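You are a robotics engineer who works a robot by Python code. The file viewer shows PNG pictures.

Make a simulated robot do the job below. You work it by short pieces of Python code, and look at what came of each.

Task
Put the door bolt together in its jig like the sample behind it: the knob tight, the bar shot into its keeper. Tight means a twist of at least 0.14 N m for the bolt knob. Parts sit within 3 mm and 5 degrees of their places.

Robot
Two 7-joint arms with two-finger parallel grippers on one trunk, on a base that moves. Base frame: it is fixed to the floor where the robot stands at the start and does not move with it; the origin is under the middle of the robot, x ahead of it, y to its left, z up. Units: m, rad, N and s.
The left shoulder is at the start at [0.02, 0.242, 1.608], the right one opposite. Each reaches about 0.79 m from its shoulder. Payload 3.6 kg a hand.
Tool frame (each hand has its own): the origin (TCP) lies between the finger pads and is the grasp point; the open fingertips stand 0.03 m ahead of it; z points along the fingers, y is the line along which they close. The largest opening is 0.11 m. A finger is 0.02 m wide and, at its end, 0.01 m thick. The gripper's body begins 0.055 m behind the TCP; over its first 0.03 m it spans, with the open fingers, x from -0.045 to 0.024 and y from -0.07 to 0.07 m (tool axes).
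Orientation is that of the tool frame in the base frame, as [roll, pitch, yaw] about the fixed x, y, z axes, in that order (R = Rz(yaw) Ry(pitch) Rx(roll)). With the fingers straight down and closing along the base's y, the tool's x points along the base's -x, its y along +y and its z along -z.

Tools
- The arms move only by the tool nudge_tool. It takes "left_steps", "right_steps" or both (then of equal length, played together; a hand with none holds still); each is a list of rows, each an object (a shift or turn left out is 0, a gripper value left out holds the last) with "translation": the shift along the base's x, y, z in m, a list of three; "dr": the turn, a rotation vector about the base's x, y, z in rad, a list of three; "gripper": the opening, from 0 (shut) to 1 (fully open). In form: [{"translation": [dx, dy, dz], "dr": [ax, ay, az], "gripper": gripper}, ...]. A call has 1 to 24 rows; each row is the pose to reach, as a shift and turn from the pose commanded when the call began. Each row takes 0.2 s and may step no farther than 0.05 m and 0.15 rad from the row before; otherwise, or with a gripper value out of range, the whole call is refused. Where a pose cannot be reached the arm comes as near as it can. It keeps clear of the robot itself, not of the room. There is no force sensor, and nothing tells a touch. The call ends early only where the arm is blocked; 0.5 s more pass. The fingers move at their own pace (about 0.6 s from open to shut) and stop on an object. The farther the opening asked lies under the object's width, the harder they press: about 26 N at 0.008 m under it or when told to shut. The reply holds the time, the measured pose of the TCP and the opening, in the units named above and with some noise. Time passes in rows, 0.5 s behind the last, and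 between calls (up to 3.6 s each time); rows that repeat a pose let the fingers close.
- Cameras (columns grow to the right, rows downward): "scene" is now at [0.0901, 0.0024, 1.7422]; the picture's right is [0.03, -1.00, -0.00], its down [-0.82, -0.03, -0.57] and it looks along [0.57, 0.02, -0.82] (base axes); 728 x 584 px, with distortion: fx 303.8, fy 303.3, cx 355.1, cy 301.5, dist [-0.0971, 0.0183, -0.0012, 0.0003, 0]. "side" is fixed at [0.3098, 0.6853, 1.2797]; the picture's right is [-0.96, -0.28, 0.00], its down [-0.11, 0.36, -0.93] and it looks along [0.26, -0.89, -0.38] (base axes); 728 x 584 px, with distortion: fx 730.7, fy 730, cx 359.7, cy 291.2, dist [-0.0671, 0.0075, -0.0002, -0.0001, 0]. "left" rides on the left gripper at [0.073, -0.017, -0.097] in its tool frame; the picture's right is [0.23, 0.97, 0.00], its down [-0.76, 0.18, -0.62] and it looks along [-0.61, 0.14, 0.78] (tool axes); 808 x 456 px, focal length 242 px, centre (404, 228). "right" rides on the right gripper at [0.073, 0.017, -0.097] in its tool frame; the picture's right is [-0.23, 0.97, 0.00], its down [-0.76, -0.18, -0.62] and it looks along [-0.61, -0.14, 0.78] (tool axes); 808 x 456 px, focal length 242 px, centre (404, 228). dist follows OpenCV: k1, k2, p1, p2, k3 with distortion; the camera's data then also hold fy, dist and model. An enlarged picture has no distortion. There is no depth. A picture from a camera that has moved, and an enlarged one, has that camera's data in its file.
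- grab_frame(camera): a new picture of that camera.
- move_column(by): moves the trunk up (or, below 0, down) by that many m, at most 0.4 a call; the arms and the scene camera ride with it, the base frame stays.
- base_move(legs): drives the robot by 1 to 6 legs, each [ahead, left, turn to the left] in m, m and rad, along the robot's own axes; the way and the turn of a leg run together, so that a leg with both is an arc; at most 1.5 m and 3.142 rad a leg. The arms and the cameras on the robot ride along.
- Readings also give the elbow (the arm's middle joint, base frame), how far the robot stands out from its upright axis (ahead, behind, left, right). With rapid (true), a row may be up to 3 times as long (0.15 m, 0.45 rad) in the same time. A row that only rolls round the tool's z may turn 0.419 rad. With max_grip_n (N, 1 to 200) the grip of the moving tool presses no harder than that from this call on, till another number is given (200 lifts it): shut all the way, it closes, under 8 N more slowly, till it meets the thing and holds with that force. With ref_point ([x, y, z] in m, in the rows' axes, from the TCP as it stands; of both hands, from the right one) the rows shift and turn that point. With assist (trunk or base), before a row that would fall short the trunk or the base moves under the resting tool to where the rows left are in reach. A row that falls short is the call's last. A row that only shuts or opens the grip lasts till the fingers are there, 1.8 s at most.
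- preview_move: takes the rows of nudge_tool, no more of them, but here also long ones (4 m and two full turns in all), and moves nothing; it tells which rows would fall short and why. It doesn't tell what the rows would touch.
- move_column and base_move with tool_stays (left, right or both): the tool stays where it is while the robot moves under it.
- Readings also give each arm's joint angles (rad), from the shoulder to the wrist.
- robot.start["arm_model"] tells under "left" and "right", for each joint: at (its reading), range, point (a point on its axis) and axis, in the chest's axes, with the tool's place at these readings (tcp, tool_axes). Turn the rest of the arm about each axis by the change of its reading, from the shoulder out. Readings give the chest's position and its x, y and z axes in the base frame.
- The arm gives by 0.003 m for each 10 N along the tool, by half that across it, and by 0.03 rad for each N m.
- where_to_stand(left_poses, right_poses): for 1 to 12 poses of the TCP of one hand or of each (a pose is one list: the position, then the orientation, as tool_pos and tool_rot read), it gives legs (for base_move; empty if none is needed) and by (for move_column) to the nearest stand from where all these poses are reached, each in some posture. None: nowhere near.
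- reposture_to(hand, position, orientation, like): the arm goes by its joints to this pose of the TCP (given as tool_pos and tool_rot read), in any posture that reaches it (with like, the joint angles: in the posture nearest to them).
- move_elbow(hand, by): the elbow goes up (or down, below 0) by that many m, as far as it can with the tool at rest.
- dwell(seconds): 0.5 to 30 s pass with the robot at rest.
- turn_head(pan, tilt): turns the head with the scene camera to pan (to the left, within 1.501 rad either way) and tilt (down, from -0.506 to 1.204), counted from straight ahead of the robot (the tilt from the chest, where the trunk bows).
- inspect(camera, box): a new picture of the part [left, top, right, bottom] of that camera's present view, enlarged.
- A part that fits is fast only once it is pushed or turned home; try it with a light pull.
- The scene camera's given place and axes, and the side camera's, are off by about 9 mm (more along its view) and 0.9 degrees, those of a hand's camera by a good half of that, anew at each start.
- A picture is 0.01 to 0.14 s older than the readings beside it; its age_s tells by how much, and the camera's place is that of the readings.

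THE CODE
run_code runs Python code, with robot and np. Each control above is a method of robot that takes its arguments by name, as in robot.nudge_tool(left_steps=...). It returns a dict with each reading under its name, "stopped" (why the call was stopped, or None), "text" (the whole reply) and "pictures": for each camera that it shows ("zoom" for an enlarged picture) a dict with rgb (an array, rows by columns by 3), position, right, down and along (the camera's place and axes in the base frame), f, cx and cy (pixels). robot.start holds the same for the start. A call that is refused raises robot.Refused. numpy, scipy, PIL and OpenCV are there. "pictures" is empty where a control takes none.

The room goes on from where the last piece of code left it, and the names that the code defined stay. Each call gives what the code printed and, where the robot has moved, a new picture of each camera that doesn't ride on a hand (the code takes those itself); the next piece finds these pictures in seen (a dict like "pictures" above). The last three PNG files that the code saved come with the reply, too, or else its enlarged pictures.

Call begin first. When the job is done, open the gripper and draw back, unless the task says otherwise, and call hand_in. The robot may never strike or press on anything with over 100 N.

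Request:
begin()

```text
The code runs in /workdir/runs/start0.
time_s: 0.0
left_tool_pos: [0.3838, 0.148, 1.1423]
left_tool_rot: [3.141, 0.001, 3.141]
left_gripper_width: 0.11
left_joint angles: [0.208, 0.033, -0.34, 1.569, 0.869, -2.185, 1.114]
left_elbow: [0.1093, 0.2441, 1.3081]
right_tool_pos: [0.3826, -0.1528, 1.096]
right_tool_rot: [3.141, 0.0, 3.141]
right_gripper_width: 0.11
right_joint angles: [0.962, 0.487, -1.754, 1.422, -2.445, 1.253, -2.363]
right_elbow: [0.2529, -0.3625, 1.4369]
trunk travel left (down, up): [-0.721, 0.042]
robot x, y, heading: [0.0006, -0.0032, -0.003]
stands out: [0.442, 0.289, 0.301, 0.434]
chest position: [0.0004, 0.0004, 1.6073]
chest axes: [[1.0, 0.0, -0.0009], [0.0, 1.0, 0.0], [0.0009, 0.0, 1.0]]
head pan, tilt: [0.031, 0.963]
at 0 s; pictures: scene, side
```

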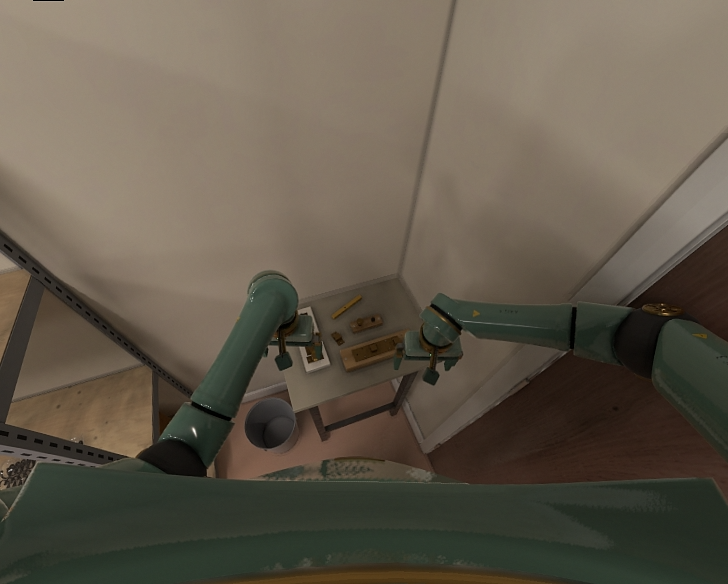

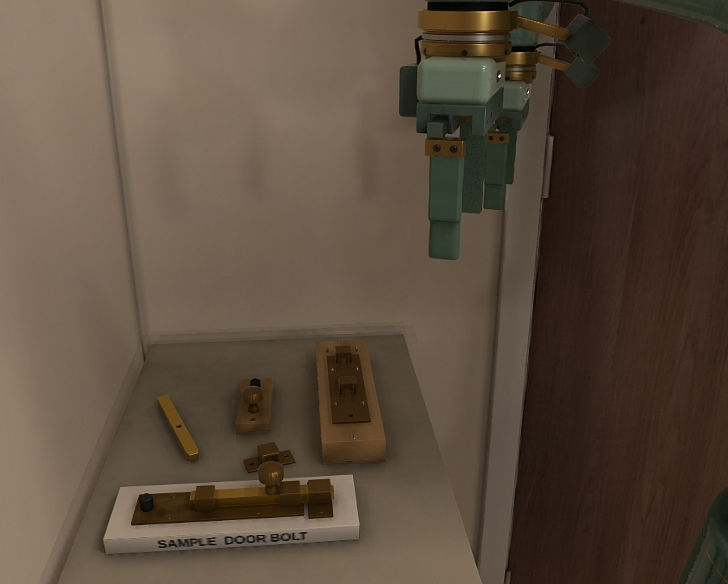

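```python
from PIL import Image
def save(p,name,scale=1):
    im=Image.fromarray(p['rgb'])
    if scale!=1: im=im.resize((int(im.width*scale),int(im.height*scale)),Image.LANCZOS)
    im.save(name)
print(robot.start.keys())
print(robot.start['arm_model'])
a=robot.inspect(camera='side',box=[90,320,410,576]); print(a['text']); save(a['pictures']['zoom'],'a.png')
b=robot.inspect(camera='scene',box=[280,280,430,400]); save(b['pictures']['zoom'],'b.png')
c=robot.grab_frame(camera='left'); save(c['pictures']['left'],'c.png')
print({k:v for k,v in b['pictures']['zoom'].items() if k!='rgb'})
```

```text
dict_keys(['stopped', 'text', 'time_s', 'left_tool_pos', 'left_tool_rot', 'left_gripper_width', 'left_joint angles', 'left_elbow', 'right_tool_pos', 'right_tool_rot', 'right_gripper_width', 'right_joint angles', 'right_elbow', 'trunk travel left (down, up)', 'robot x, y, heading', 'stands out', 'chest position', 'chest axes', 'head pan, tilt', 'pictures', 'arm_model'])
{'left': {'at': [0.20822, 0.03403, -0.33964, 1.56975, 0.8697, -2.1855, 1.11335], 'range': [[-1.15192, 2.96706], [-0.40143, 2.56563], [-2.56563, 2.56563], [0.03491, 2.51327], [-2.86234, 2.86234], [-2.86234, 2.86234], [-3.00197, 3.00197]], 'point': [[0.0194, 0.1737, 0.0003], [0.0194, 0.2418, 0.0002], [0.0388, 0.2449, -0.0913], [0.111, 0.2426, -0.2994], [0.2022, 0.213, -0.3111], [0.3834, 0.1478, -0.2752], [0.3834, 0.1478, -0.3302]], 'axis': [[0.0, -1.0, 0.0], [0.9783, 0.0, 0.2071], [-0.2069, -0.0339, 0.9778], [-0.3193, -0.9423, -0.1003], [-0.925, 0.333, -0.1831], [-0.7773, -0.3825, 0.4995], [-0.0009, 0.0, 1.0]], 'slides': [False, False, False, False, False, False, False], 'tcp': [0.3836, 0.1477, -0.4652], 'tool_axes': [[-1.0, -0.0001, -0.0009], [-0.0001, 1.0, 0.0], [0.0009, 0.0, -1.0]]}, 'right': {'at': [0.9608, 0.48695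, -1.75493, 1.42262, -2.44503, 1.25384, -2.36283], 'range': [[-1.15192, 2.96706], [-0.40143, 2.56563], [-2.56563, 2.56563], [0.03491, 2.51327], [-2.86234, 2.86234], [-2.86234, 2.86234], [-3.00197, 3.00197]], 'point': [[0.0194, -0.1736, 0.0003], [0.0194, -0.2416, 0.0003], [0.0873, -0.2855, -0.0471], [0.2535, -0.3623, -0.1696], [0.3079, -0.3068, -0.227], [0.3816, -0.152, -0.3218], [0.3816, -0.152, -0.3768]], 'axis': [[0.0, -1.0, 0.0], [-0.5725, 0.0, -0.8199], [0.7246, -0.468, -0.5059], [0.6331, 0.1618, 0.757], [0.3765, 0.7901, -0.4837], [-0.608, 0.6162, -0.5006], [0.0006, -0.0001, -1.0]], 'slides': [False, False, False, False, False, False, False], 'tcp': [0.3817, -0.152, -0.5118], 'tool_axes': [[-1.0, -0.0001, -0.0006], [-0.0001, 1.0, -0.0001], [0.0006, -0.0001, -1.0]]}}
2.22 times; it has an f, cx and cy of its own
{'position': array([0.0901, 0.0024, 1.7422]), 'right': array([ 3.110e-02, -9.995e-01, -1.000e-04]), 'down': array([-0.8205, -0.0255, -0.571 ]), 'along': array([ 0.5708,  0.0178, -0.8209]), 'f': 1445.5, 'cx': 364.4, 'cy': 103.0, 'age_s': 0.126}
at 0 s; pictures: a.png, b.png, c.png
```

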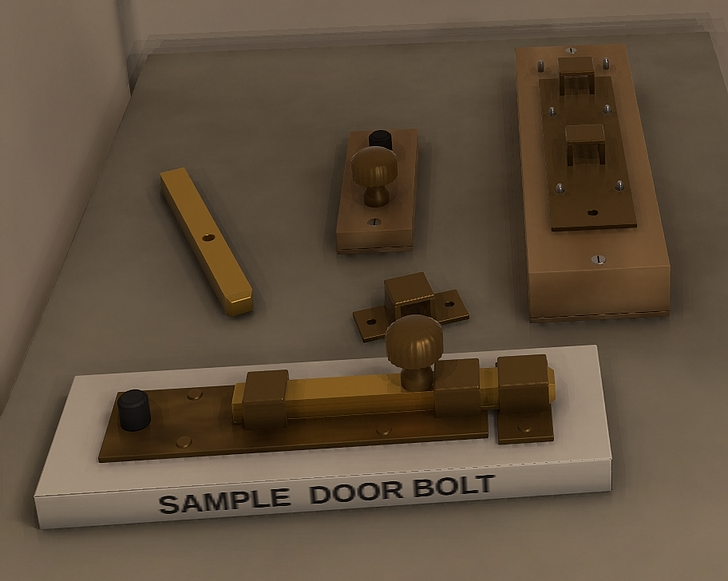

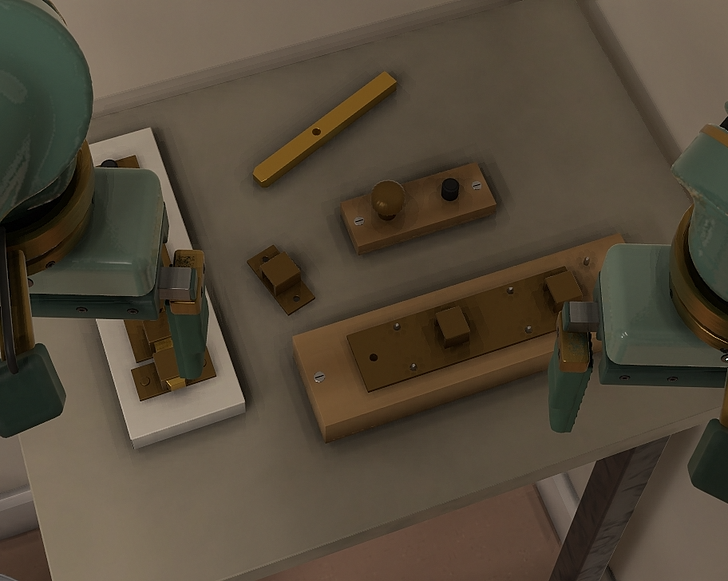

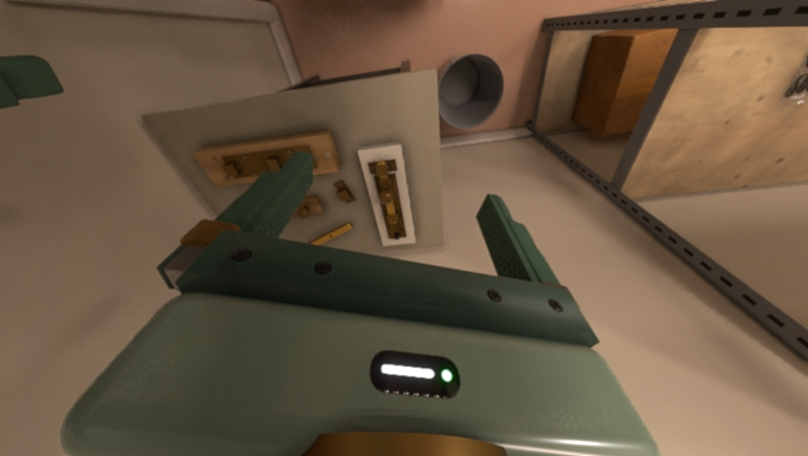

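```python
def zoom(cam,box,name=None,gain=1.0):
    r=robot.inspect(camera=cam,box=[int(x) for x in box]); p=r['pictures']['zoom']
    if name:
        im=np.clip(p['rgb'].astype(float)*gain,0,255).astype(np.uint8)
        Image.fromarray(im).save(name)
    return p
s1=zoom('side',[230,440,370,552],'a.png',1.7)
s2=zoom('side',[100,450,240,562],'b.png',1.7)
s3=zoom('side',[220,330,400,474],'c.png',1.7)
```

```text
at 0 s; pictures: a.png, b.png, c.png
```

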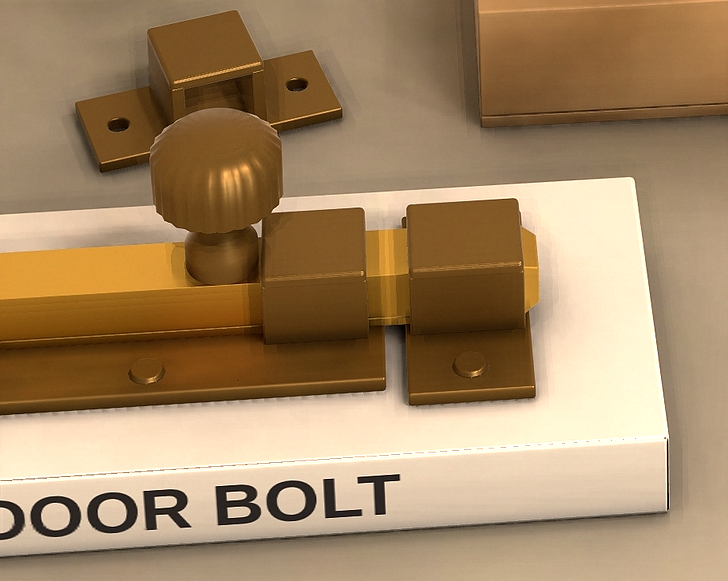

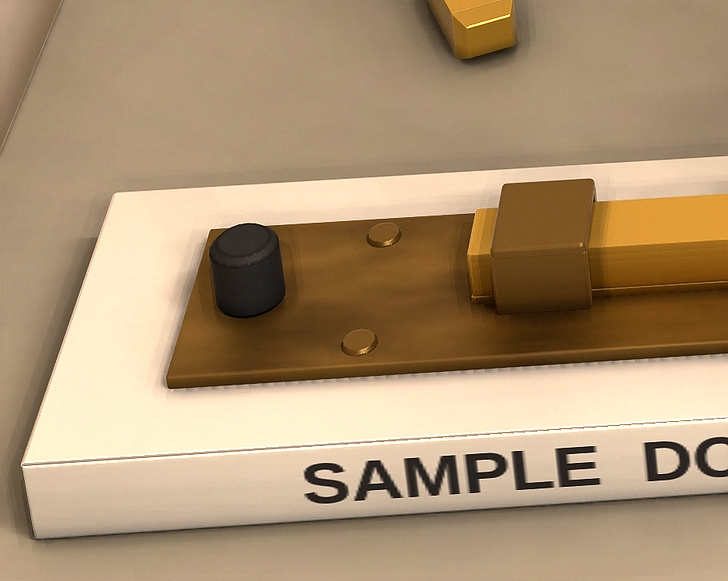

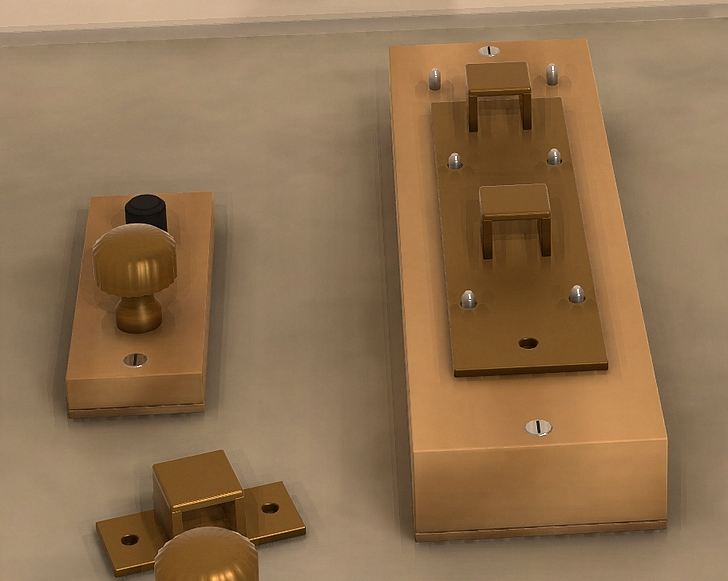

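```python
from scipy.spatial.transform import Rotation as Rot
np.set_printoptions(precision=4,suppress=True,linewidth=160)
def ray(p,u,v):
    d=np.array(p['along'])+np.array(p['right'])*(u-p['cx'])/p['f']+np.array(p['down'])*(v-p['cy'])/p['f']
    return np.array(p['position'],float), d/np.linalg.norm(d)
def tri(rays):
    A=np.zeros((3,3));b=np.zeros(3)
    for o,d in rays:
        M=np.eye(3)-np.outer(d,d);A+=M;b+=M@o
    x=np.linalg.solve(A,b)
    return x,[float(np.linalg.norm(np.cross(x-o,d))) for o,d in rays]
def onz(p,u,v,z):
    o,d=ray(p,u,v);return o+d*(z-o[2])/d[2]
def proj(p,X):
    q=np.array(X)-p['position'];z=q@np.array(p['along'])
    return np.array([p['cx']+p['f']*(q@np.array(p['right']))/z,p['cy']+p['f']*(q@np.array(p['down']))/z])
pa=a['pictures']['zoom'];pb=b['pictures']['zoom']
for n,ub,ua in [('jigscrew',(319,377),(598,259)),('stophole',(373,357),(593,212)),('barhole',(316,131),(208,237)),('holdscrew',(359,220),(374,222)),('stoptop',(450,183),(380,135)),('keeperhole1',(265,258),(372,322)),('keeperhole2',(296,297),(449,304)),('samplecorner',(245,402),(597,345)),('barend',(391,75),(173,169)),('guide1top',(452,322),(585,133)),('guide2top',(563,285),(576,64))]:
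    print(n,*tri([ray(pb,*ub),ray(pa,*ua)]))
```

```text
jigscrew [0.499  0.0457 0.8378] [0.005138897799848491, 0.005138897799848635]
stophole [0.5129 0.0097 0.8406] [0.0046443102343385325, 0.0046443102343385265]
barhole [0.706  0.059  0.8224] [0.003026691876598736, 0.0030266918765987647]
holdscrew [0.6289 0.0234 0.8231] [0.003686545734720549, 0.0036865457347207216]
stoptop [ 0.6546 -0.0429  0.8354] [0.0031297024830305095, 0.0031297024830303955]
keeperhole1 [0.6005 0.091  0.813 ] [0.0035471632015895305, 0.003547163201589646]
keeperhole2 [0.5701 0.0665 0.8126] [0.003943870590122297, 0.003943870590122168]
samplecorner [0.4846 0.0953 0.8257] [0.005099477128061067, 0.005099477128061201]
barend [0.7599 0.0026 0.8224] [0.0023333757449266286, 0.0023333757449266624]
guide1top [ 0.5336 -0.0432  0.8547] [0.004433695285359364, 0.004433695285359239]
guide2top [ 0.5632 -0.1196  0.8552] [0.0038744514329764963, 0.003874451432976504]
at 0 s; pictures: none, as the robot has not moved
```

```python
import cv2
sc=robot.grab_frame(camera='scene')['pictures']['scene']
print({k:v for k,v in sc.items() if k!='rgb'})
def und(p,u,v):
    if 'dist' not in p: return u,v
    K=np.array([[p['f'],0,p['cx']],[0,p.get('fy',p['f']),p['cy']],[0,0,1.]])
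    q=cv2.undistortPoints(np.array([[[u,v]]],float),K,np.array(p['dist'],float))[0,0]
    return p['cx']+p['f']*q[0],p['cy']+p['f']*q[1]
for n,uv,z in [('FL',(296,412),.81),('BR',(399,274),.81),('BL',(299,302),.81),('FRish',(420,370),.81),('left edge',(285,370),.81),('bucket',(270,425),.25),('wallR floor',(425,452),0),('wallR floor2',(540,370),0),('wall back floor',(245,403),0),('shelf',(160,440),0),('base front',(340,459),0.25)]:
    print(n,onz(sc,*und(sc,*uv),z))
z1=zoom('scene',[200,250,480,480],'a.png',1.6)
r=robot.grab_frame(camera='right'); save(r['pictures']['right'],'b.png')
```

```text
{'position': array([0.0901, 0.0024, 1.7422]), 'right': array([ 0.0311, -0.9995, -0.0001]), 'down': array([-0.8205, -0.0255, -0.571 ]), 'along': array([ 0.5708,  0.0178, -0.8209]), 'f': 303.8, 'cx': 355.1, 'cy': 301.5, 'fy': 303.3, 'dist': array([-0.0971,  0.0183, -0.0012,  0.0003,  0.    ]), 'model': 'radial', 'age_s': 0.126}
FL [0.3249 0.1886 0.81  ]
BR [ 0.8778 -0.1487  0.81  ]
BL [0.7294 0.2326 0.81  ]
FRish [ 0.4726 -0.1972  0.81  ]
left edge [0.4586 0.2426 0.81  ]
bucket [0.3985 0.417  0.25  ]
wallR floor [ 0.3374 -0.3611  0.    ]
wallR floor2 [ 0.8135 -1.132   0.    ]
wall back floor [0.5654 0.6543 0.    ]
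shelf [0.3275 1.0949 0.    ]
base front [0.2632 0.0758 0.25  ]
at 0 s; pictures: a.png, b.png
```

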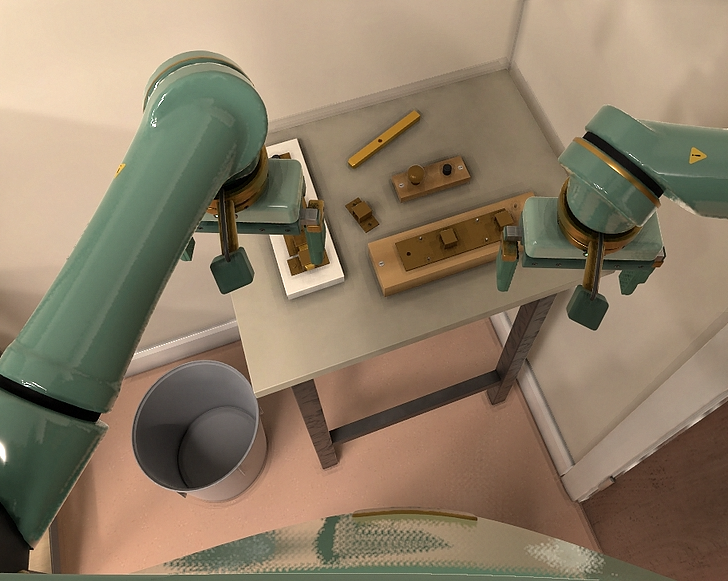

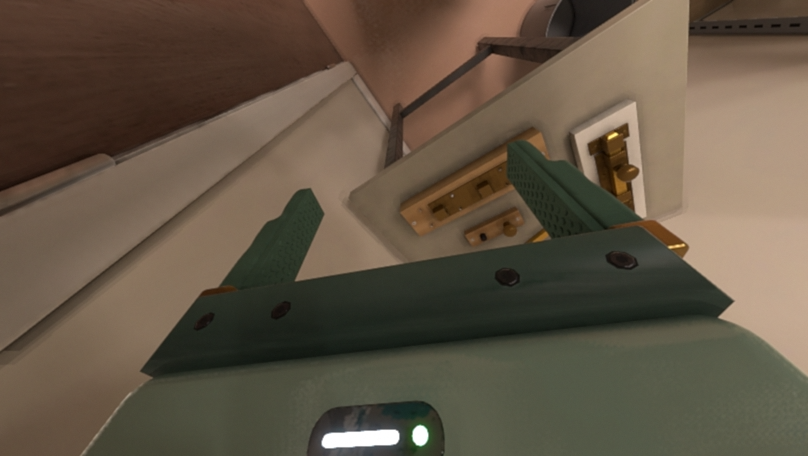

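```python
R0=np.diag([-1.,1,-1])
def Rpsi(psi_deg): return Rot.from_euler('z',psi_deg,degrees=True).as_matrix()@R0
def rpy(R): return Rot.from_matrix(R).as_euler('xyz').tolist()
def pose(p,psi): return [float(x) for x in p]+rpy(Rpsi(psi))
P=[pose([0.735,0.03,0.845],134),pose([0.735,0.03,0.93],134),pose([0.49,0.07,0.87],-68.5),pose([0.573,-0.145,0.87],21.5),pose([0.573,-0.145,0.95],21.5),pose([0.654,-0.043,0.86],21.5),pose([0.585,0.079,0.85],-50),pose([0.55,-0.08,0.89],0)]
r=robot.where_to_stand(left_poses=P); print(r['text'])
r=robot.where_to_stand(right_poses=P); print(r['text'])
th=np.radians(21.5); U=np.array([np.cos(th),np.sin(th),0]); V=np.array([-np.sin(th),np.cos(th),0])
def uv(p): p=np.array(p); return np.array([p@U,p@V,p[2]])
pr=robot.grab_frame(camera='right')['pictures']['right']
print('FR',uv(onz(pr,348,197,.81)))
for n,q,z in [('skirt1',(520,385),0),('skirt2',(563,470),0),('frame',(577,500),0),('door',(600,540),0),('legFL',(328,468),0),('legFR',(494,404),0),('backskirt',(200,357),0),('bucket',(200,430),0.26),('bucket rim',(200,500),0.26),('FL',(257,396),.81),('BR',(506,68),.81)]:
    print(n,uv(onz(z1,*q,z)))
print(robot.preview_move.__doc__)
```

```text
legs: [[0.15, -0.15, 0.0]]
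by: -0.5
legs: [[0.15, 0.0, 0.0], [0.0, 0.0, 0.262]]
by: -0.5
FR [ 0.3719 -0.4557  0.81  ]
skirt1 [ 0.4385 -0.4461  0.    ]
skirt2 [ 0.2403 -0.4579  0.    ]
frame [ 0.1769 -0.4594  0.    ]
door [ 0.0934 -0.4698  0.    ]
legFL [0.4187 0.0278 0.    ]
legFR [ 0.4198 -0.3714  0.    ]
backskirt [0.7568 0.2479 0.    ]
bucket [0.5168 0.2324 0.26  ]
bucket rim [0.3963 0.255  0.26  ]
FL [0.3722 0.0606 0.81  ]
BR [ 0.749  -0.4484  0.81  ]
None
at 0 s; pictures: scene, side
```

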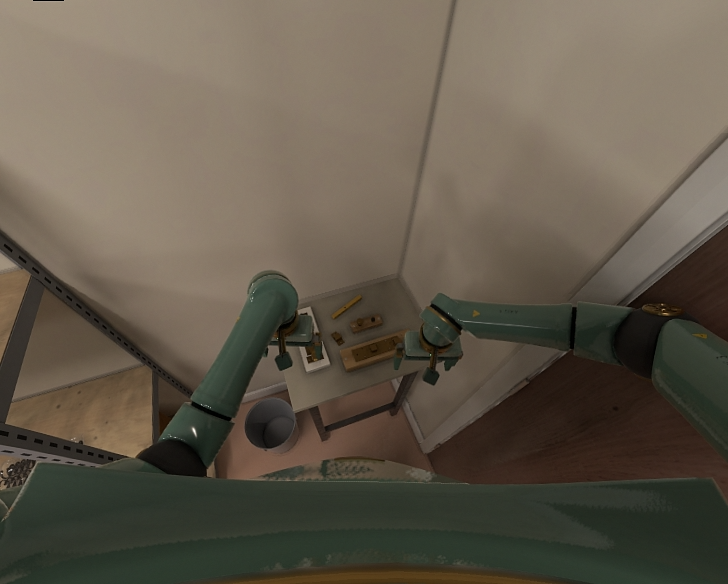

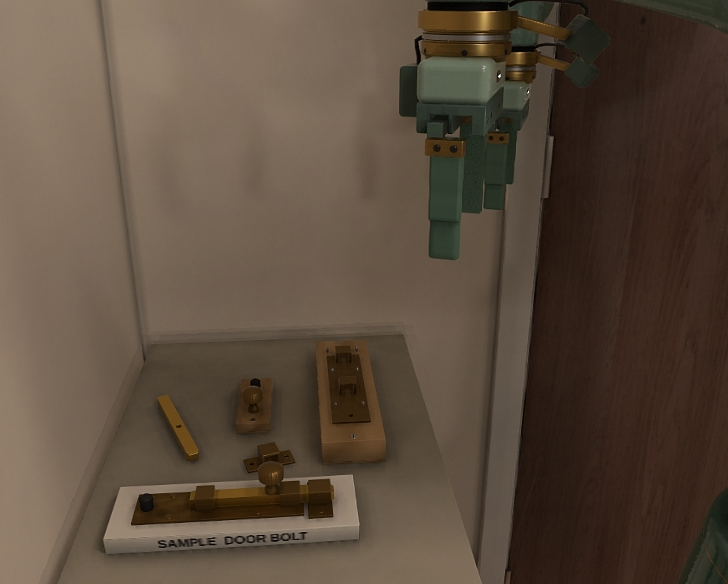

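```python
r=robot.turn_head(pan=1.2,tilt=0.8); print(r['text']); 
pL=robot.grab_frame(camera='scene')['pictures']['scene']; Image.fromarray(np.clip(pL['rgb']*1.5,0,255).astype(np.uint8)).save('a.png')
r=robot.turn_head(pan=-1.2,tilt=0.8)
pR=robot.grab_frame(camera='scene')['pictures']['scene']; Image.fromarray(np.clip(pR['rgb']*1.5,0,255).astype(np.uint8)).save('b.png')
r=robot.turn_head(pan=0.0,tilt=1.0)
pl=c['pictures']['left']
print('bucket bottom',uv(tri([ray(pl,458,82),ray(z1,215,440)])[0]))
print('bucket rim c',uv(tri([ray(pl,470,91),ray(z1,196,430)])[0]))
```

```text
time_s: 1.8
left_tool_pos: [0.3838, 0.1479, 1.1423]
left_tool_rot: [3.141, 0.001, 3.141]
left_gripper_width: 0.11
left_joint angles: [0.208, 0.033, -0.34, 1.569, 0.869, -2.185, 1.114]
left_elbow: [0.1093, 0.2441, 1.3081]
right_tool_pos: [0.3826, -0.1528, 1.096]
right_tool_rot: [3.141, 0.0, 3.141]
right_gripper_width: 0.11
right_joint angles: [0.962, 0.487, -1.754, 1.422, -2.445, 1.253, -2.363]
right_elbow: [0.2529, -0.3625, 1.4369]
trunk travel left (down, up): [-0.721, 0.042]
robot x, y, heading: [0.0006, -0.0032, -0.003]
stands out: [0.442, 0.289, 0.301, 0.434]
chest position: [0.0004, 0.0004, 1.6073]
chest axes: [[1.0, 0.0, -0.0009], [0.0, 1.0, 0.0], [0.0009, 0.0, 1.0]]
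head pan, tilt: [1.199, 0.798]
bucket bottom [0.5045 0.2035 0.1959]
bucket rim c [0.5557 0.2561 0.1253]
at 6 s; pictures: scene, side, a.png, b.png
```

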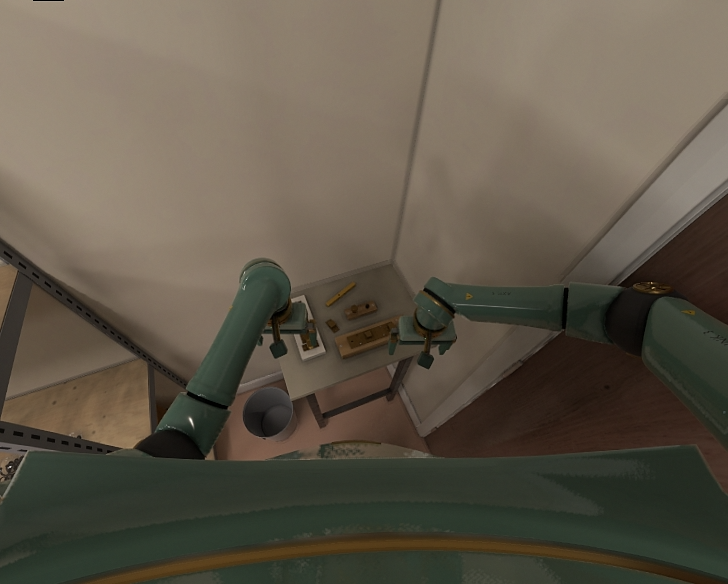

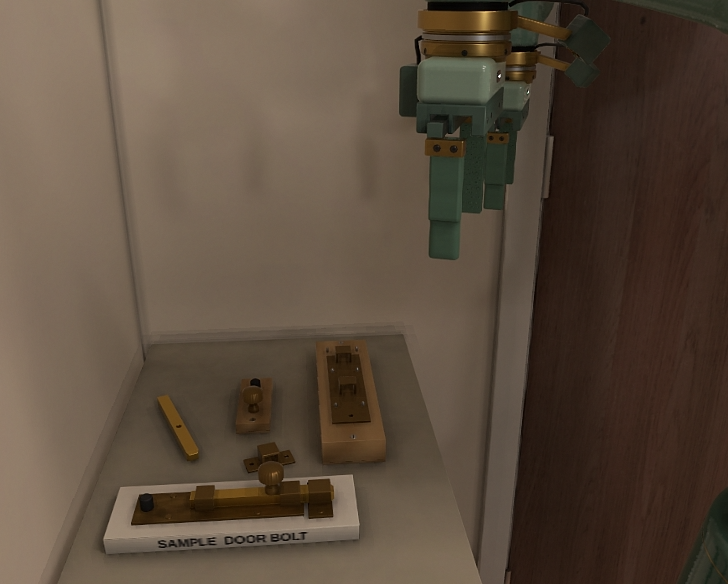

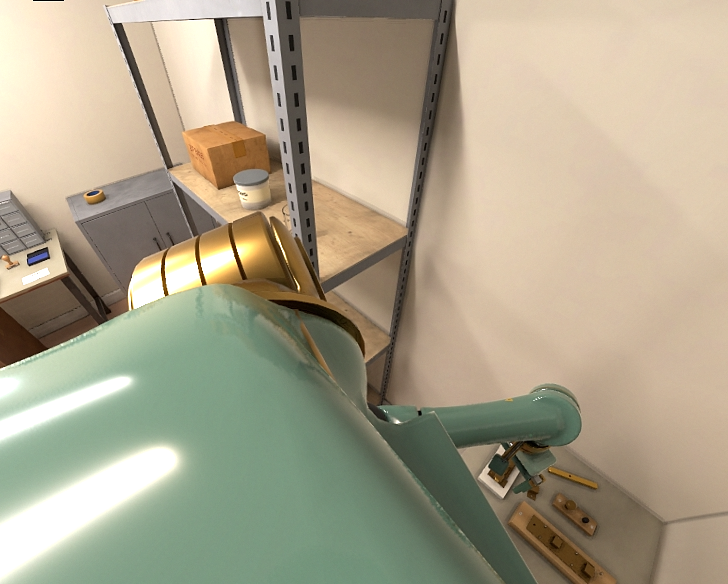

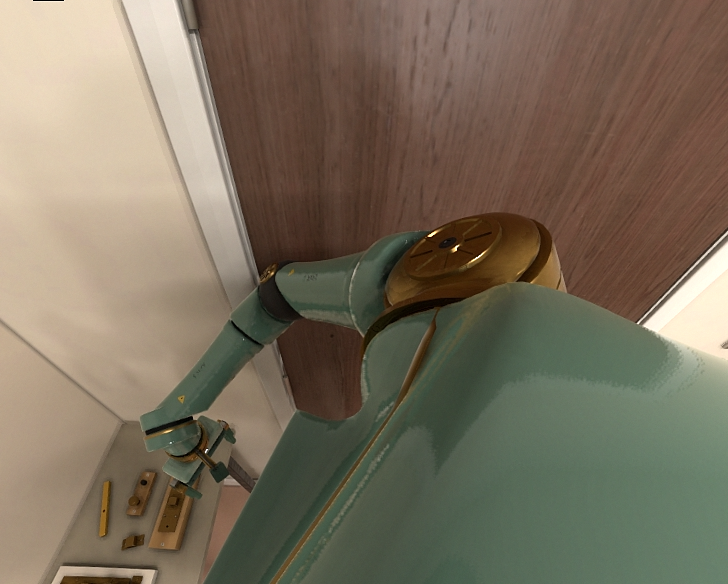

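```python
o,d=ray(pL,*und(pL,408,232)); t=(0.74-o@U)/(d@U); Xb=o+t*d; print('shelf back',uv(Xb))
print('shelf front',uv(onz(pL,*und(pL,322,280),Xb[2])))
AM=robot.start['arm_model']
def fk(side,q):
    m=AM[side]; R=np.eye(3); t=np.zeros(3); pts=[]
    for i in range(7):
        p=R@np.array(m['point'][i])+t; ax=R@np.array(m['axis'][i]); ax/=np.linalg.norm(ax); pts.append(p)
        Ri=Rot.from_rotvec(ax*(q[i]-m['at'][i])).as_matrix()
        R=Ri@R; t=Ri@(t-p)+p
    return R@np.array(m['tcp'])+t, R@np.array(m['tool_axes']).T, pts
S=robot.start
print(fk('left',S['left_joint angles'])[:2], fk('right',S['right_joint angles'])[:2])
print(uv(S['right_elbow']),uv(S['left_elbow']),uv(S['right_tool_pos']),uv(S['left_tool_pos']))
```

```text
shelf back [0.74   0.5434 1.2367]
shelf front [0.4048 0.548  1.2367]
(array([ 0.3834,  0.1472, -0.4654]), array([[-1.    , -0.0006,  0.0004],
       [-0.0006,  1.    , -0.0004],
       [-0.0004, -0.0004, -1.    ]])) (array([ 0.3828, -0.152 , -0.5112]), array([[-1.    ,  0.0003,  0.0028],
       [ 0.0003,  1.    ,  0.0007],
       [-0.0028,  0.0007, -1.    ]]))
[ 0.1024 -0.43    1.4369] [0.1912 0.1871 1.3081] [ 0.3    -0.2824  1.096 ] [ 0.4113 -0.003   1.1423]
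at 6 s; pictures: none, as the robot has not moved
```

```python
def brief(r):
    print('t',r['time_s'],'stopped',r['stopped'])
    for s in ['left','right']:
        print(' ',s,'tcp',np.array(r[s+'_tool_pos']),'uv',uv(r[s+'_tool_pos']),'rot',r[s+'_tool_rot'],'w',r[s+'_gripper_width'],'elbow uv',uv(r[s+'_elbow']),'q',r[s+'_joint angles'])
    print('  base',r['robot x, y, heading'],'chest',r['chest position'],r['chest axes'],'travel',r['trunk travel left (down, up)'],'out',r['stands out'])
r=robot.base_move(legs=[[-0.018,0.047,0.0],[0,0,0.6]]); brief(r)
```

```text
t 9.0 stopped None
  left tcp [0.2158 0.3852 1.1413] uv [0.342  0.2793 1.1413] rot [3.141, 0.0, -2.541] w 0.11 elbow uv [0.0534 0.3116 1.3106] q [0.208, 0.033, -0.34, 1.569, 0.869, -2.185, 1.114]
  right tcp [0.3842 0.1371 1.0944] uv [ 0.4077 -0.0132  1.0944] rot [-3.141, 0.0, -2.542] w 0.11 elbow uv [ 0.3276 -0.2456  1.4356] q [0.962, 0.487, -1.756, 1.422, -2.445, 1.255, -2.363]
  base [-0.0185, 0.0451, 0.6] chest [-0.0169, 0.0463, 1.6078] [[0.8247, 0.5655, -0.0008], [-0.5655, 0.8247, 0.0006], [0.001, 0.0, 1.0]] travel [-0.721, 0.042] out [0.442, 0.3, 0.3, 0.434]
at 9 s; pictures: scene, side
```

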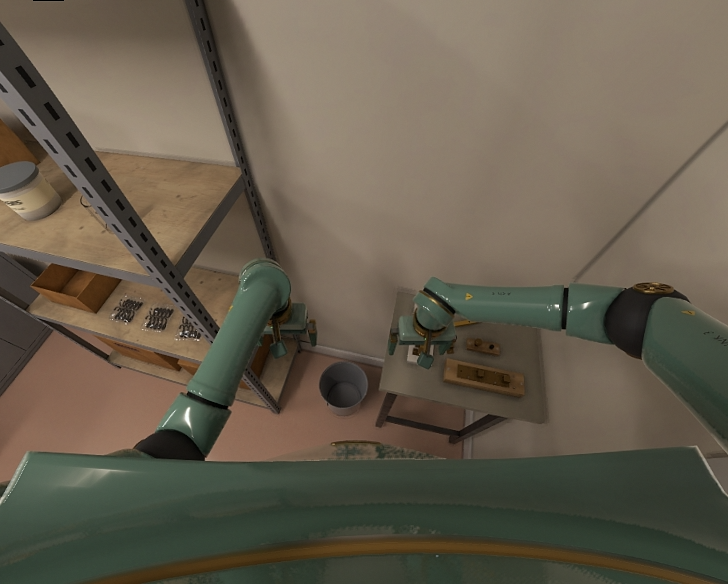

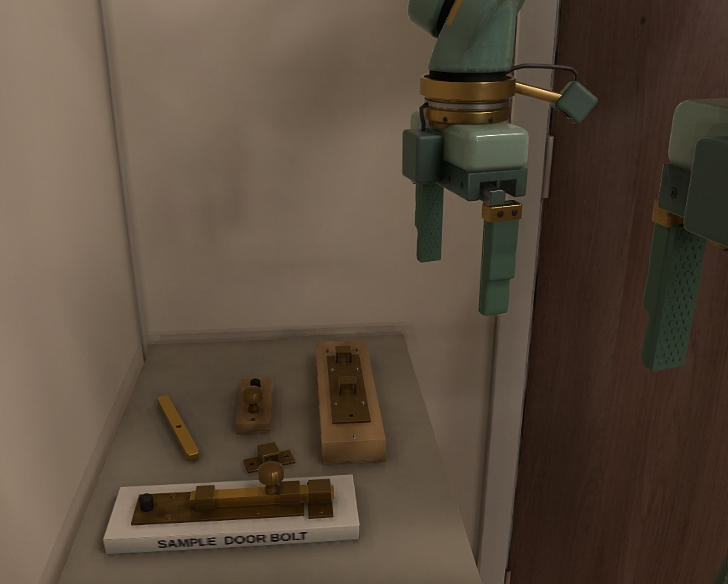

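```python
r=robot.move_column(by=-0.1); brief(r)
r=robot.move_column(by=-0.15,tool_stays='both'); brief(r)
```

```text
t 10.8 stopped None
  left tcp [0.216  0.3855 1.0422] uv [0.3423 0.2795 1.0422] rot [3.141, 0.0, -2.541] w 0.11 elbow uv [0.0552 0.3133 1.2096] q [0.209, 0.035, -0.342, 1.566, 0.864, -2.175, 1.108]
  right tcp [0.383  0.138  0.9953] uv [ 0.4069 -0.012   0.9953] rot [-3.141, 0.0, -2.542] w 0.11 elbow uv [ 0.3539 -0.2299  1.3675] q [1.119, 0.44, -2.014, 1.419, -2.26, 1.073, -2.217]
  base [-0.0185, 0.0451, 0.6] chest [-0.0166, 0.0483, 1.5101] [[0.8251, 0.5649, -0.0048], [-0.5649, 0.8252, 0.0001], [0.004, 0.0026, 1.0]] travel [-0.621, 0.142] out [0.442, 0.3, 0.301, 0.428]
t 12.2 stopped None
  left tcp [0.2148 0.3849 1.0419] uv [0.3409 0.2794 1.0419] rot [3.141, 0.0, -2.541] w 0.11 elbow uv [0.0605 0.283  1.1566] q [0.208, -0.07, -0.236, 1.728, 0.972, -2.512, 1.23]
  right tcp [0.384  0.1376 0.9946] uv [ 0.4077 -0.0127  0.9946] rot [-3.141, 0.0, -2.542] w 0.11 elbow uv [ 0.3677 -0.2468  1.3557] q [1.26, 0.504, -2.035, 1.613, -2.255, 1.159, -2.169]
  base [-0.0185, 0.0451, 0.6] chest [-0.0144, 0.0498, 1.4566] [[0.8251, 0.5649, -0.0115], [-0.5649, 0.8251, 0.0], [0.0095, 0.0065, 0.9999]] travel [-0.567, 0.196] out [0.442, 0.3, 0.299, 0.445]
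at 12 s; pictures: scene, side
```

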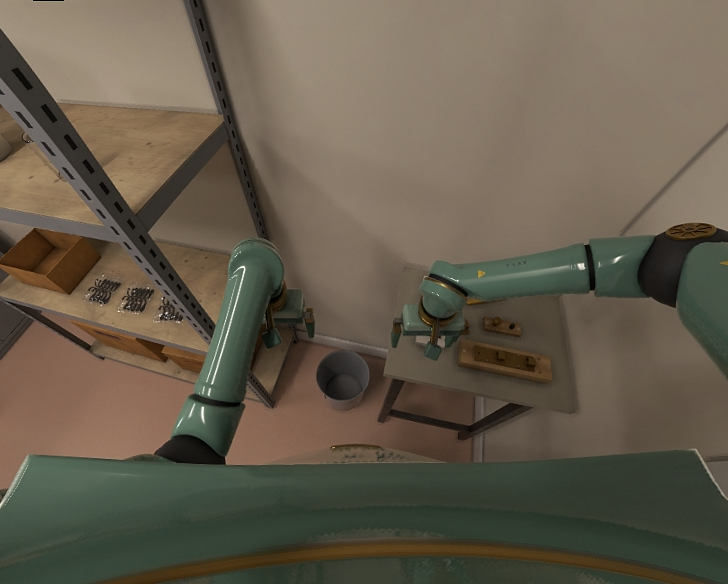

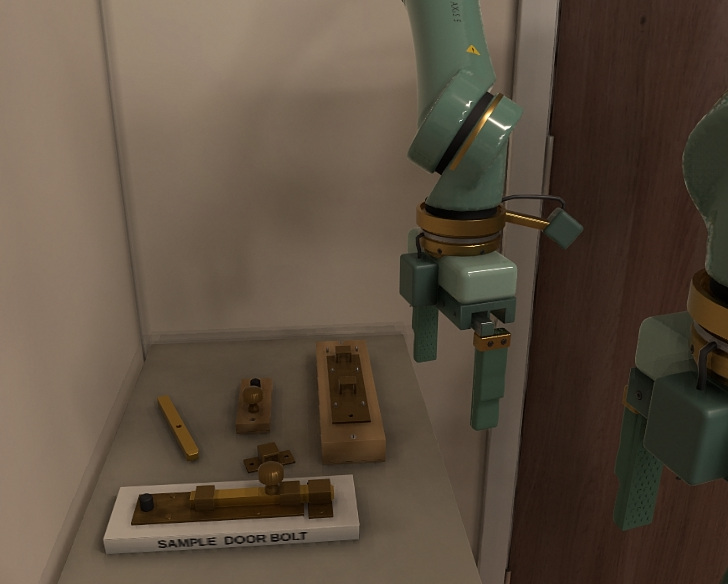

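```python
print(r['text'][:300])
r=robot.move_column(by=-0.16,tool_stays='right'); print(r['text'][:200]); brief(r)
save(robot.grab_frame(camera='left')['pictures']['left'],'a.png')
save(robot.grab_frame(camera='right')['pictures']['right'],'b.png')
```

```text
time_s: 12.2
left_tool_pos: [0.2148, 0.3849, 1.0419]
left_tool_rot: [3.141, 0.0, -2.541]
left_gripper_width: 0.11
left_joint angles: [0.208, -0.07, -0.236, 1.728, 0.972, -2.512, 1.23]
left_elbow: [-0.0474, 0.2855, 1.1566]
left hand out of reach, approached as far as the arm can: row 1
right_tool_pos
time_s: 15.3
left_tool_pos: [0.215, 0.3862, 0.8807]
left_tool_rot: [3.141, -0.002, -2.541]
left_gripper_width: 0.11
left_joint angles: [0.197, -0.086, -0.227, 1.805, 0.967, -2.55, 1.239]
left_elbow: [
t 15.3 stopped None
  left tcp [0.215  0.3862 0.8807] uv [0.3416 0.2805 0.8807] rot [3.141, -0.002, -2.541] w 0.11 elbow uv [0.0645 0.2803 0.9929] q [0.197, -0.086, -0.227, 1.805, 0.967, -2.55, 1.239]
  right tcp [0.384  0.1379 0.9945] uv [ 0.4078 -0.0124  0.9945] rot [-3.141, -0.002, -2.542] w 0.11 elbow uv [ 0.3916 -0.2824  1.2894] q [1.653, 0.66, -1.962, 2.028, -2.154, 1.45, -2.164]
  base [-0.0186, 0.0451, 0.6] chest [0.0017, 0.0603, 1.2963] [[0.8233, 0.5636, -0.0674], [-0.5649, 0.8252, 0.0], [0.0556, 0.0381, 0.9977]] travel [-0.407, 0.356] out [0.442, 0.3, 0.299, 0.483]
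at 15 s; pictures: scene, side, a.png, b.png
```

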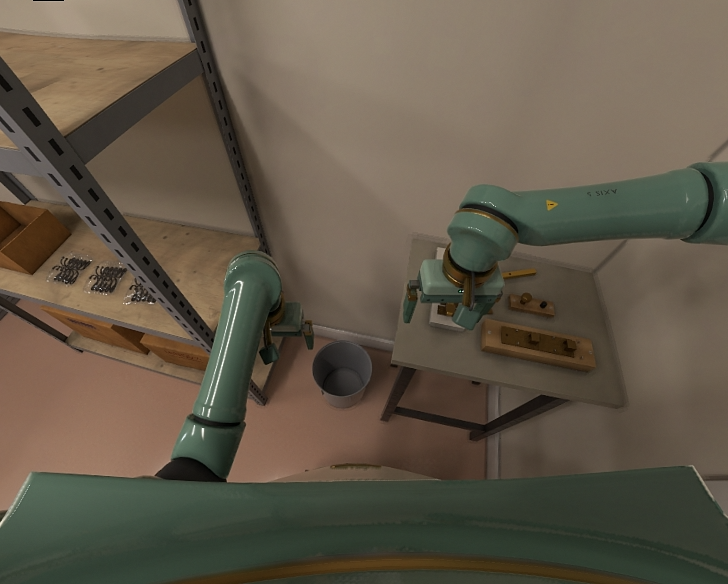

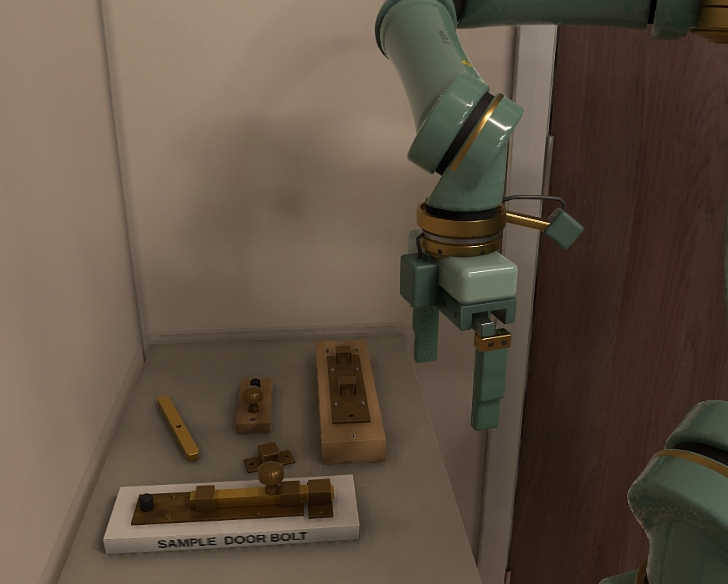

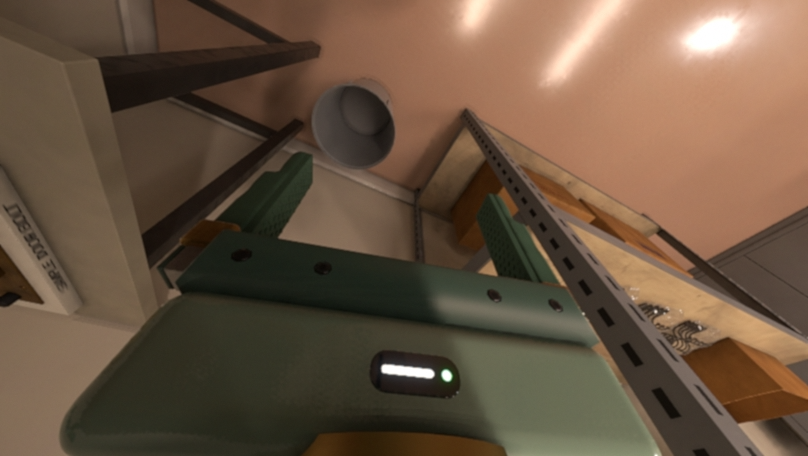

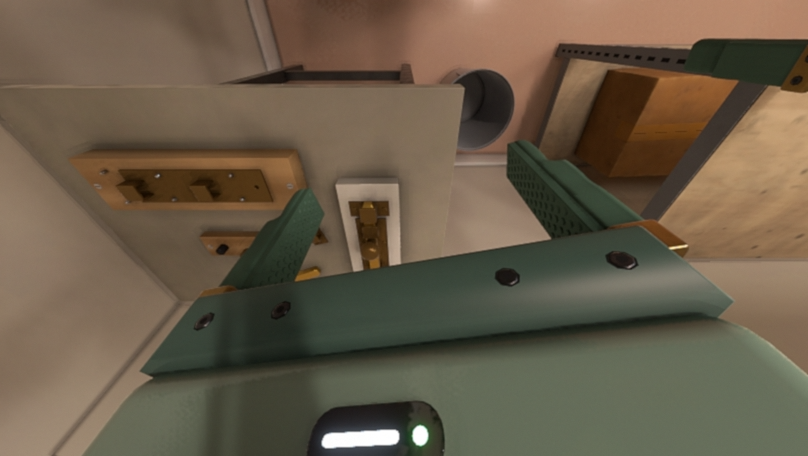

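```python
last=r
def Rof(r,s='right'): return Rot.from_euler('xyz',r[s+'_tool_rot']).as_matrix()
def Pof(r,s='right'): return np.array(r[s+'_tool_pos'])
def rows_for(dp,dr,step=0.03,astep=0.12,grip=None,minrows=1):
    dp=np.array(dp,float);dr=np.array(dr,float)
    n=max(minrows,int(np.ceil(np.linalg.norm(dp)/step-1e-9)),int(np.ceil(np.linalg.norm(dr)/astep-1e-9)))
    rows=[]
    for i in range(1,n+1):
        row={'translation':(dp*i/n).tolist(),'dr':(dr*i/n).tolist()}
        if grip is not None: row['gripper']=float(grip)
        rows.append(row)
    return rows
def notes(r):
    L=[l for l in r['text'].split('\n') if not any(l.startswith(k) for k in ['time_s','left_tool','right_tool','left_grip','right_grip','left_joint','right_joint','left_elbow','right_elbow','trunk travel','robot x','stands out','chest ','head pan'])]
    if L or r['stopped']: print('   NOTE',r['stopped'],L)
def rel(dp=(0,0,0),dr=(0,0,0),step=0.03,astep=0.12,grip=None,s='right',minrows=1,**kw):
    global last
    dp=np.array(dp,float);dr=np.array(dr,float)
    n=len(rows_for(dp,dr,step,astep,grip,minrows)); k=int(np.ceil(n/24))
    for j in range(k):
        last=robot.nudge_tool(**{s+'_steps':rows_for(dp/k,dr/k,step,astep,grip,int(np.ceil(minrows/k)))[:24]},**kw); notes(last)
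        if last['stopped']: break
    return last
h=0.6; fw=np.array([np.cos(h),np.sin(h),0]); lf=np.array([-np.sin(h),np.cos(h),0])
rel(-0.07*fw+np.array([0,0,-0.08]),s='left'); brief(last)
d=(0.07*U+0.12*V)-np.array([-0.0186,0.0451,0])
last=robot.base_move(legs=[[float(d@fw),float(d@lf),0.0],[0,0,0.386]]); notes(last); brief(last)
last=robot.turn_head(pan=-0.9,tilt=0.85)
```

```text
NOTE None ["left joints allow a turn about the tool's z of: [4.712, -0.524]"]
t 16.7 stopped None
  left tcp [0.1575 0.3466 0.801 ] uv [0.2736 0.2648 0.801 ] rot [3.14, 0.0, -2.541] w 0.11 elbow uv [-0.0151  0.3166  0.984 ] q [-0.007, 0.101, -0.396, 1.81, 0.784, -2.105, 1.131]
  right tcp [0.3835 0.1374 0.9942] uv [ 0.4072 -0.0127  0.9942] rot [-3.141, -0.002, -2.542] w 0.11 elbow uv [ 0.3916 -0.2824  1.2894] q [1.651, 0.661, -1.963, 2.03, -2.155, 1.45, -2.162]
  base [-0.0185, 0.0451, 0.6] chest [0.0017, 0.0602, 1.2963] [[0.8233, 0.5636, -0.0674], [-0.5649, 0.8252, 0.0001], [0.0557, 0.038, 0.9977]] travel [-0.407, 0.356] out [0.441, 0.3, 0.321, 0.483]
t 19.5 stopped None
  left tcp [0.0695 0.4837 0.8014] uv [0.2419 0.4246 0.8014] rot [-3.141, -0.002, -2.151] w 0.11 elbow uv [-0.0429  0.3626  0.9827] q [-0.007, 0.099, -0.394, 1.81, 0.784, -2.105, 1.131]
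  right tcp [0.3584 0.3756 0.9955] uv [0.4711 0.2181 0.9955] rot [3.14, -0.002, -2.153] w 0.11 elbow uv [ 0.5603 -0.0408  1.2878] q [1.651, 0.661, -1.963, 2.03, -2.155, 1.45, -2.164]
  base [0.0212, 0.1417, 0.992] chest [0.034, 0.1588, 1.2967] [[0.5482, 0.8336, -0.0674], [-0.8355, 0.5494, 0.0003], [0.0373, 0.0562, 0.9977]] travel [-0.41, 0.353] out [0.442, 0.318, 0.321, 0.483]
at 21 s; pictures: scene, side
```

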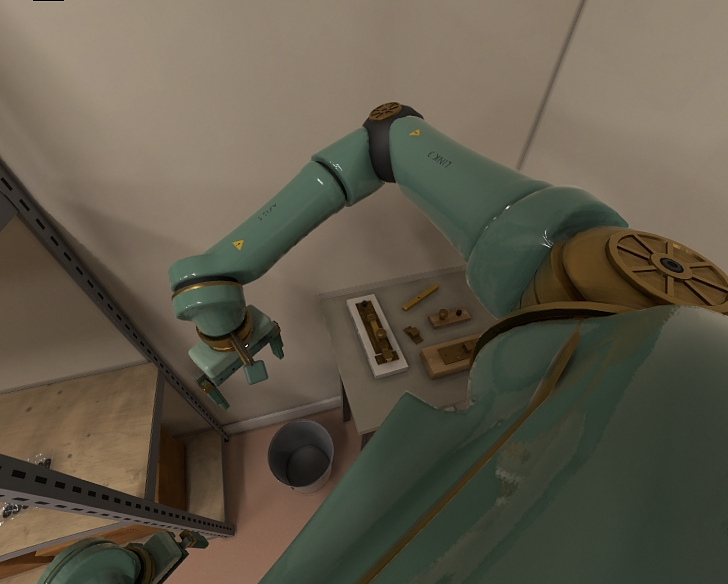

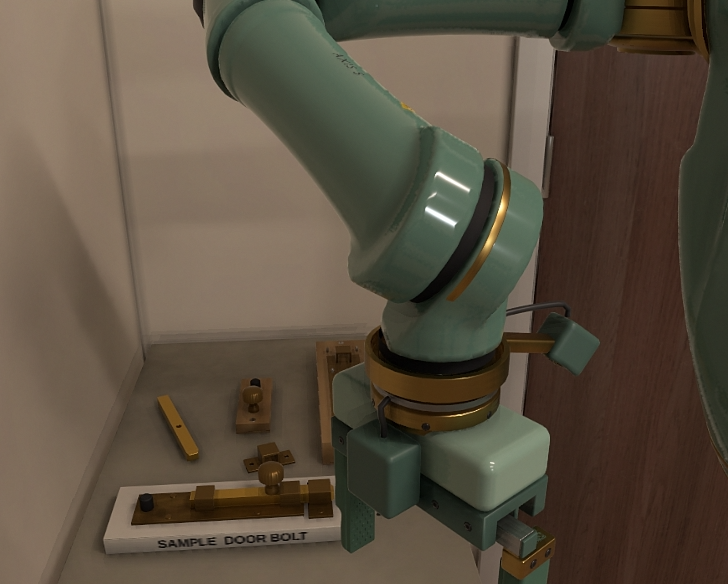

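```python
def W(u,v,z): return u*U+v*V+np.array([0,0,z])
def psi_of(R): 
    M=R@R0.T; return np.degrees(np.arctan2(M[1,0],M[0,0]))
def st(r=None):
    r=r or last; R=Rof(r)
    print('t',r['time_s'],'P',Pof(r),'uv',uv(Pof(r)),'psi %.2f'%psi_of(R),'zax',R[:,2],'w',r['right_gripper_width'],'elb',uv(r['right_elbow']),'q',r['right_joint angles'],'chestz',r['chest position'][2])
def goto(p,R=None,spin=0,**kw):
    # spin: extra whole turns about z for the long way round
    R=Rof(last) if R is None else (Rpsi(R) if np.isscalar(R) else R)
    dr=Rot.from_matrix(R@Rof(last).T).as_rotvec()
    return rel(np.array(p)-Pof(last),dr,**kw)
goto(W(0.47,0.05,1.0),30); st()
goto(W(0.46,-0.1,1.0),10); st()
```

```text
NOTE None ["right joints allow a turn about the tool's z of: [5.061, -1.222]"]
t 22.9 P [0.4185 0.2177 0.9981] uv [0.4692 0.0492 0.9981] psi 29.94 zax [-0.0028  0.0048 -1.    ] w 0.11 elb [ 0.5059 -0.2228  1.2866] q [1.679, 1.276, -2.073, 2.423, -2.356, 1.492, -1.913] chestz 1.2966
   NOTE None ["right joints allow a turn about the tool's z of: [5.585, -0.873]"]
t 24.4 P [0.4641 0.0757 1.0021] uv [ 0.4596 -0.0997  1.0021] psi 9.83 zax [ 0.0033 -0.0071 -1.    ] w 0.11 elb [ 0.3413 -0.3467  1.278 ] q [1.639, 1.951, -2.047, 2.517, -2.429, 1.557, -2.164] chestz 1.2942
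at 24 s; pictures: scene, side
```

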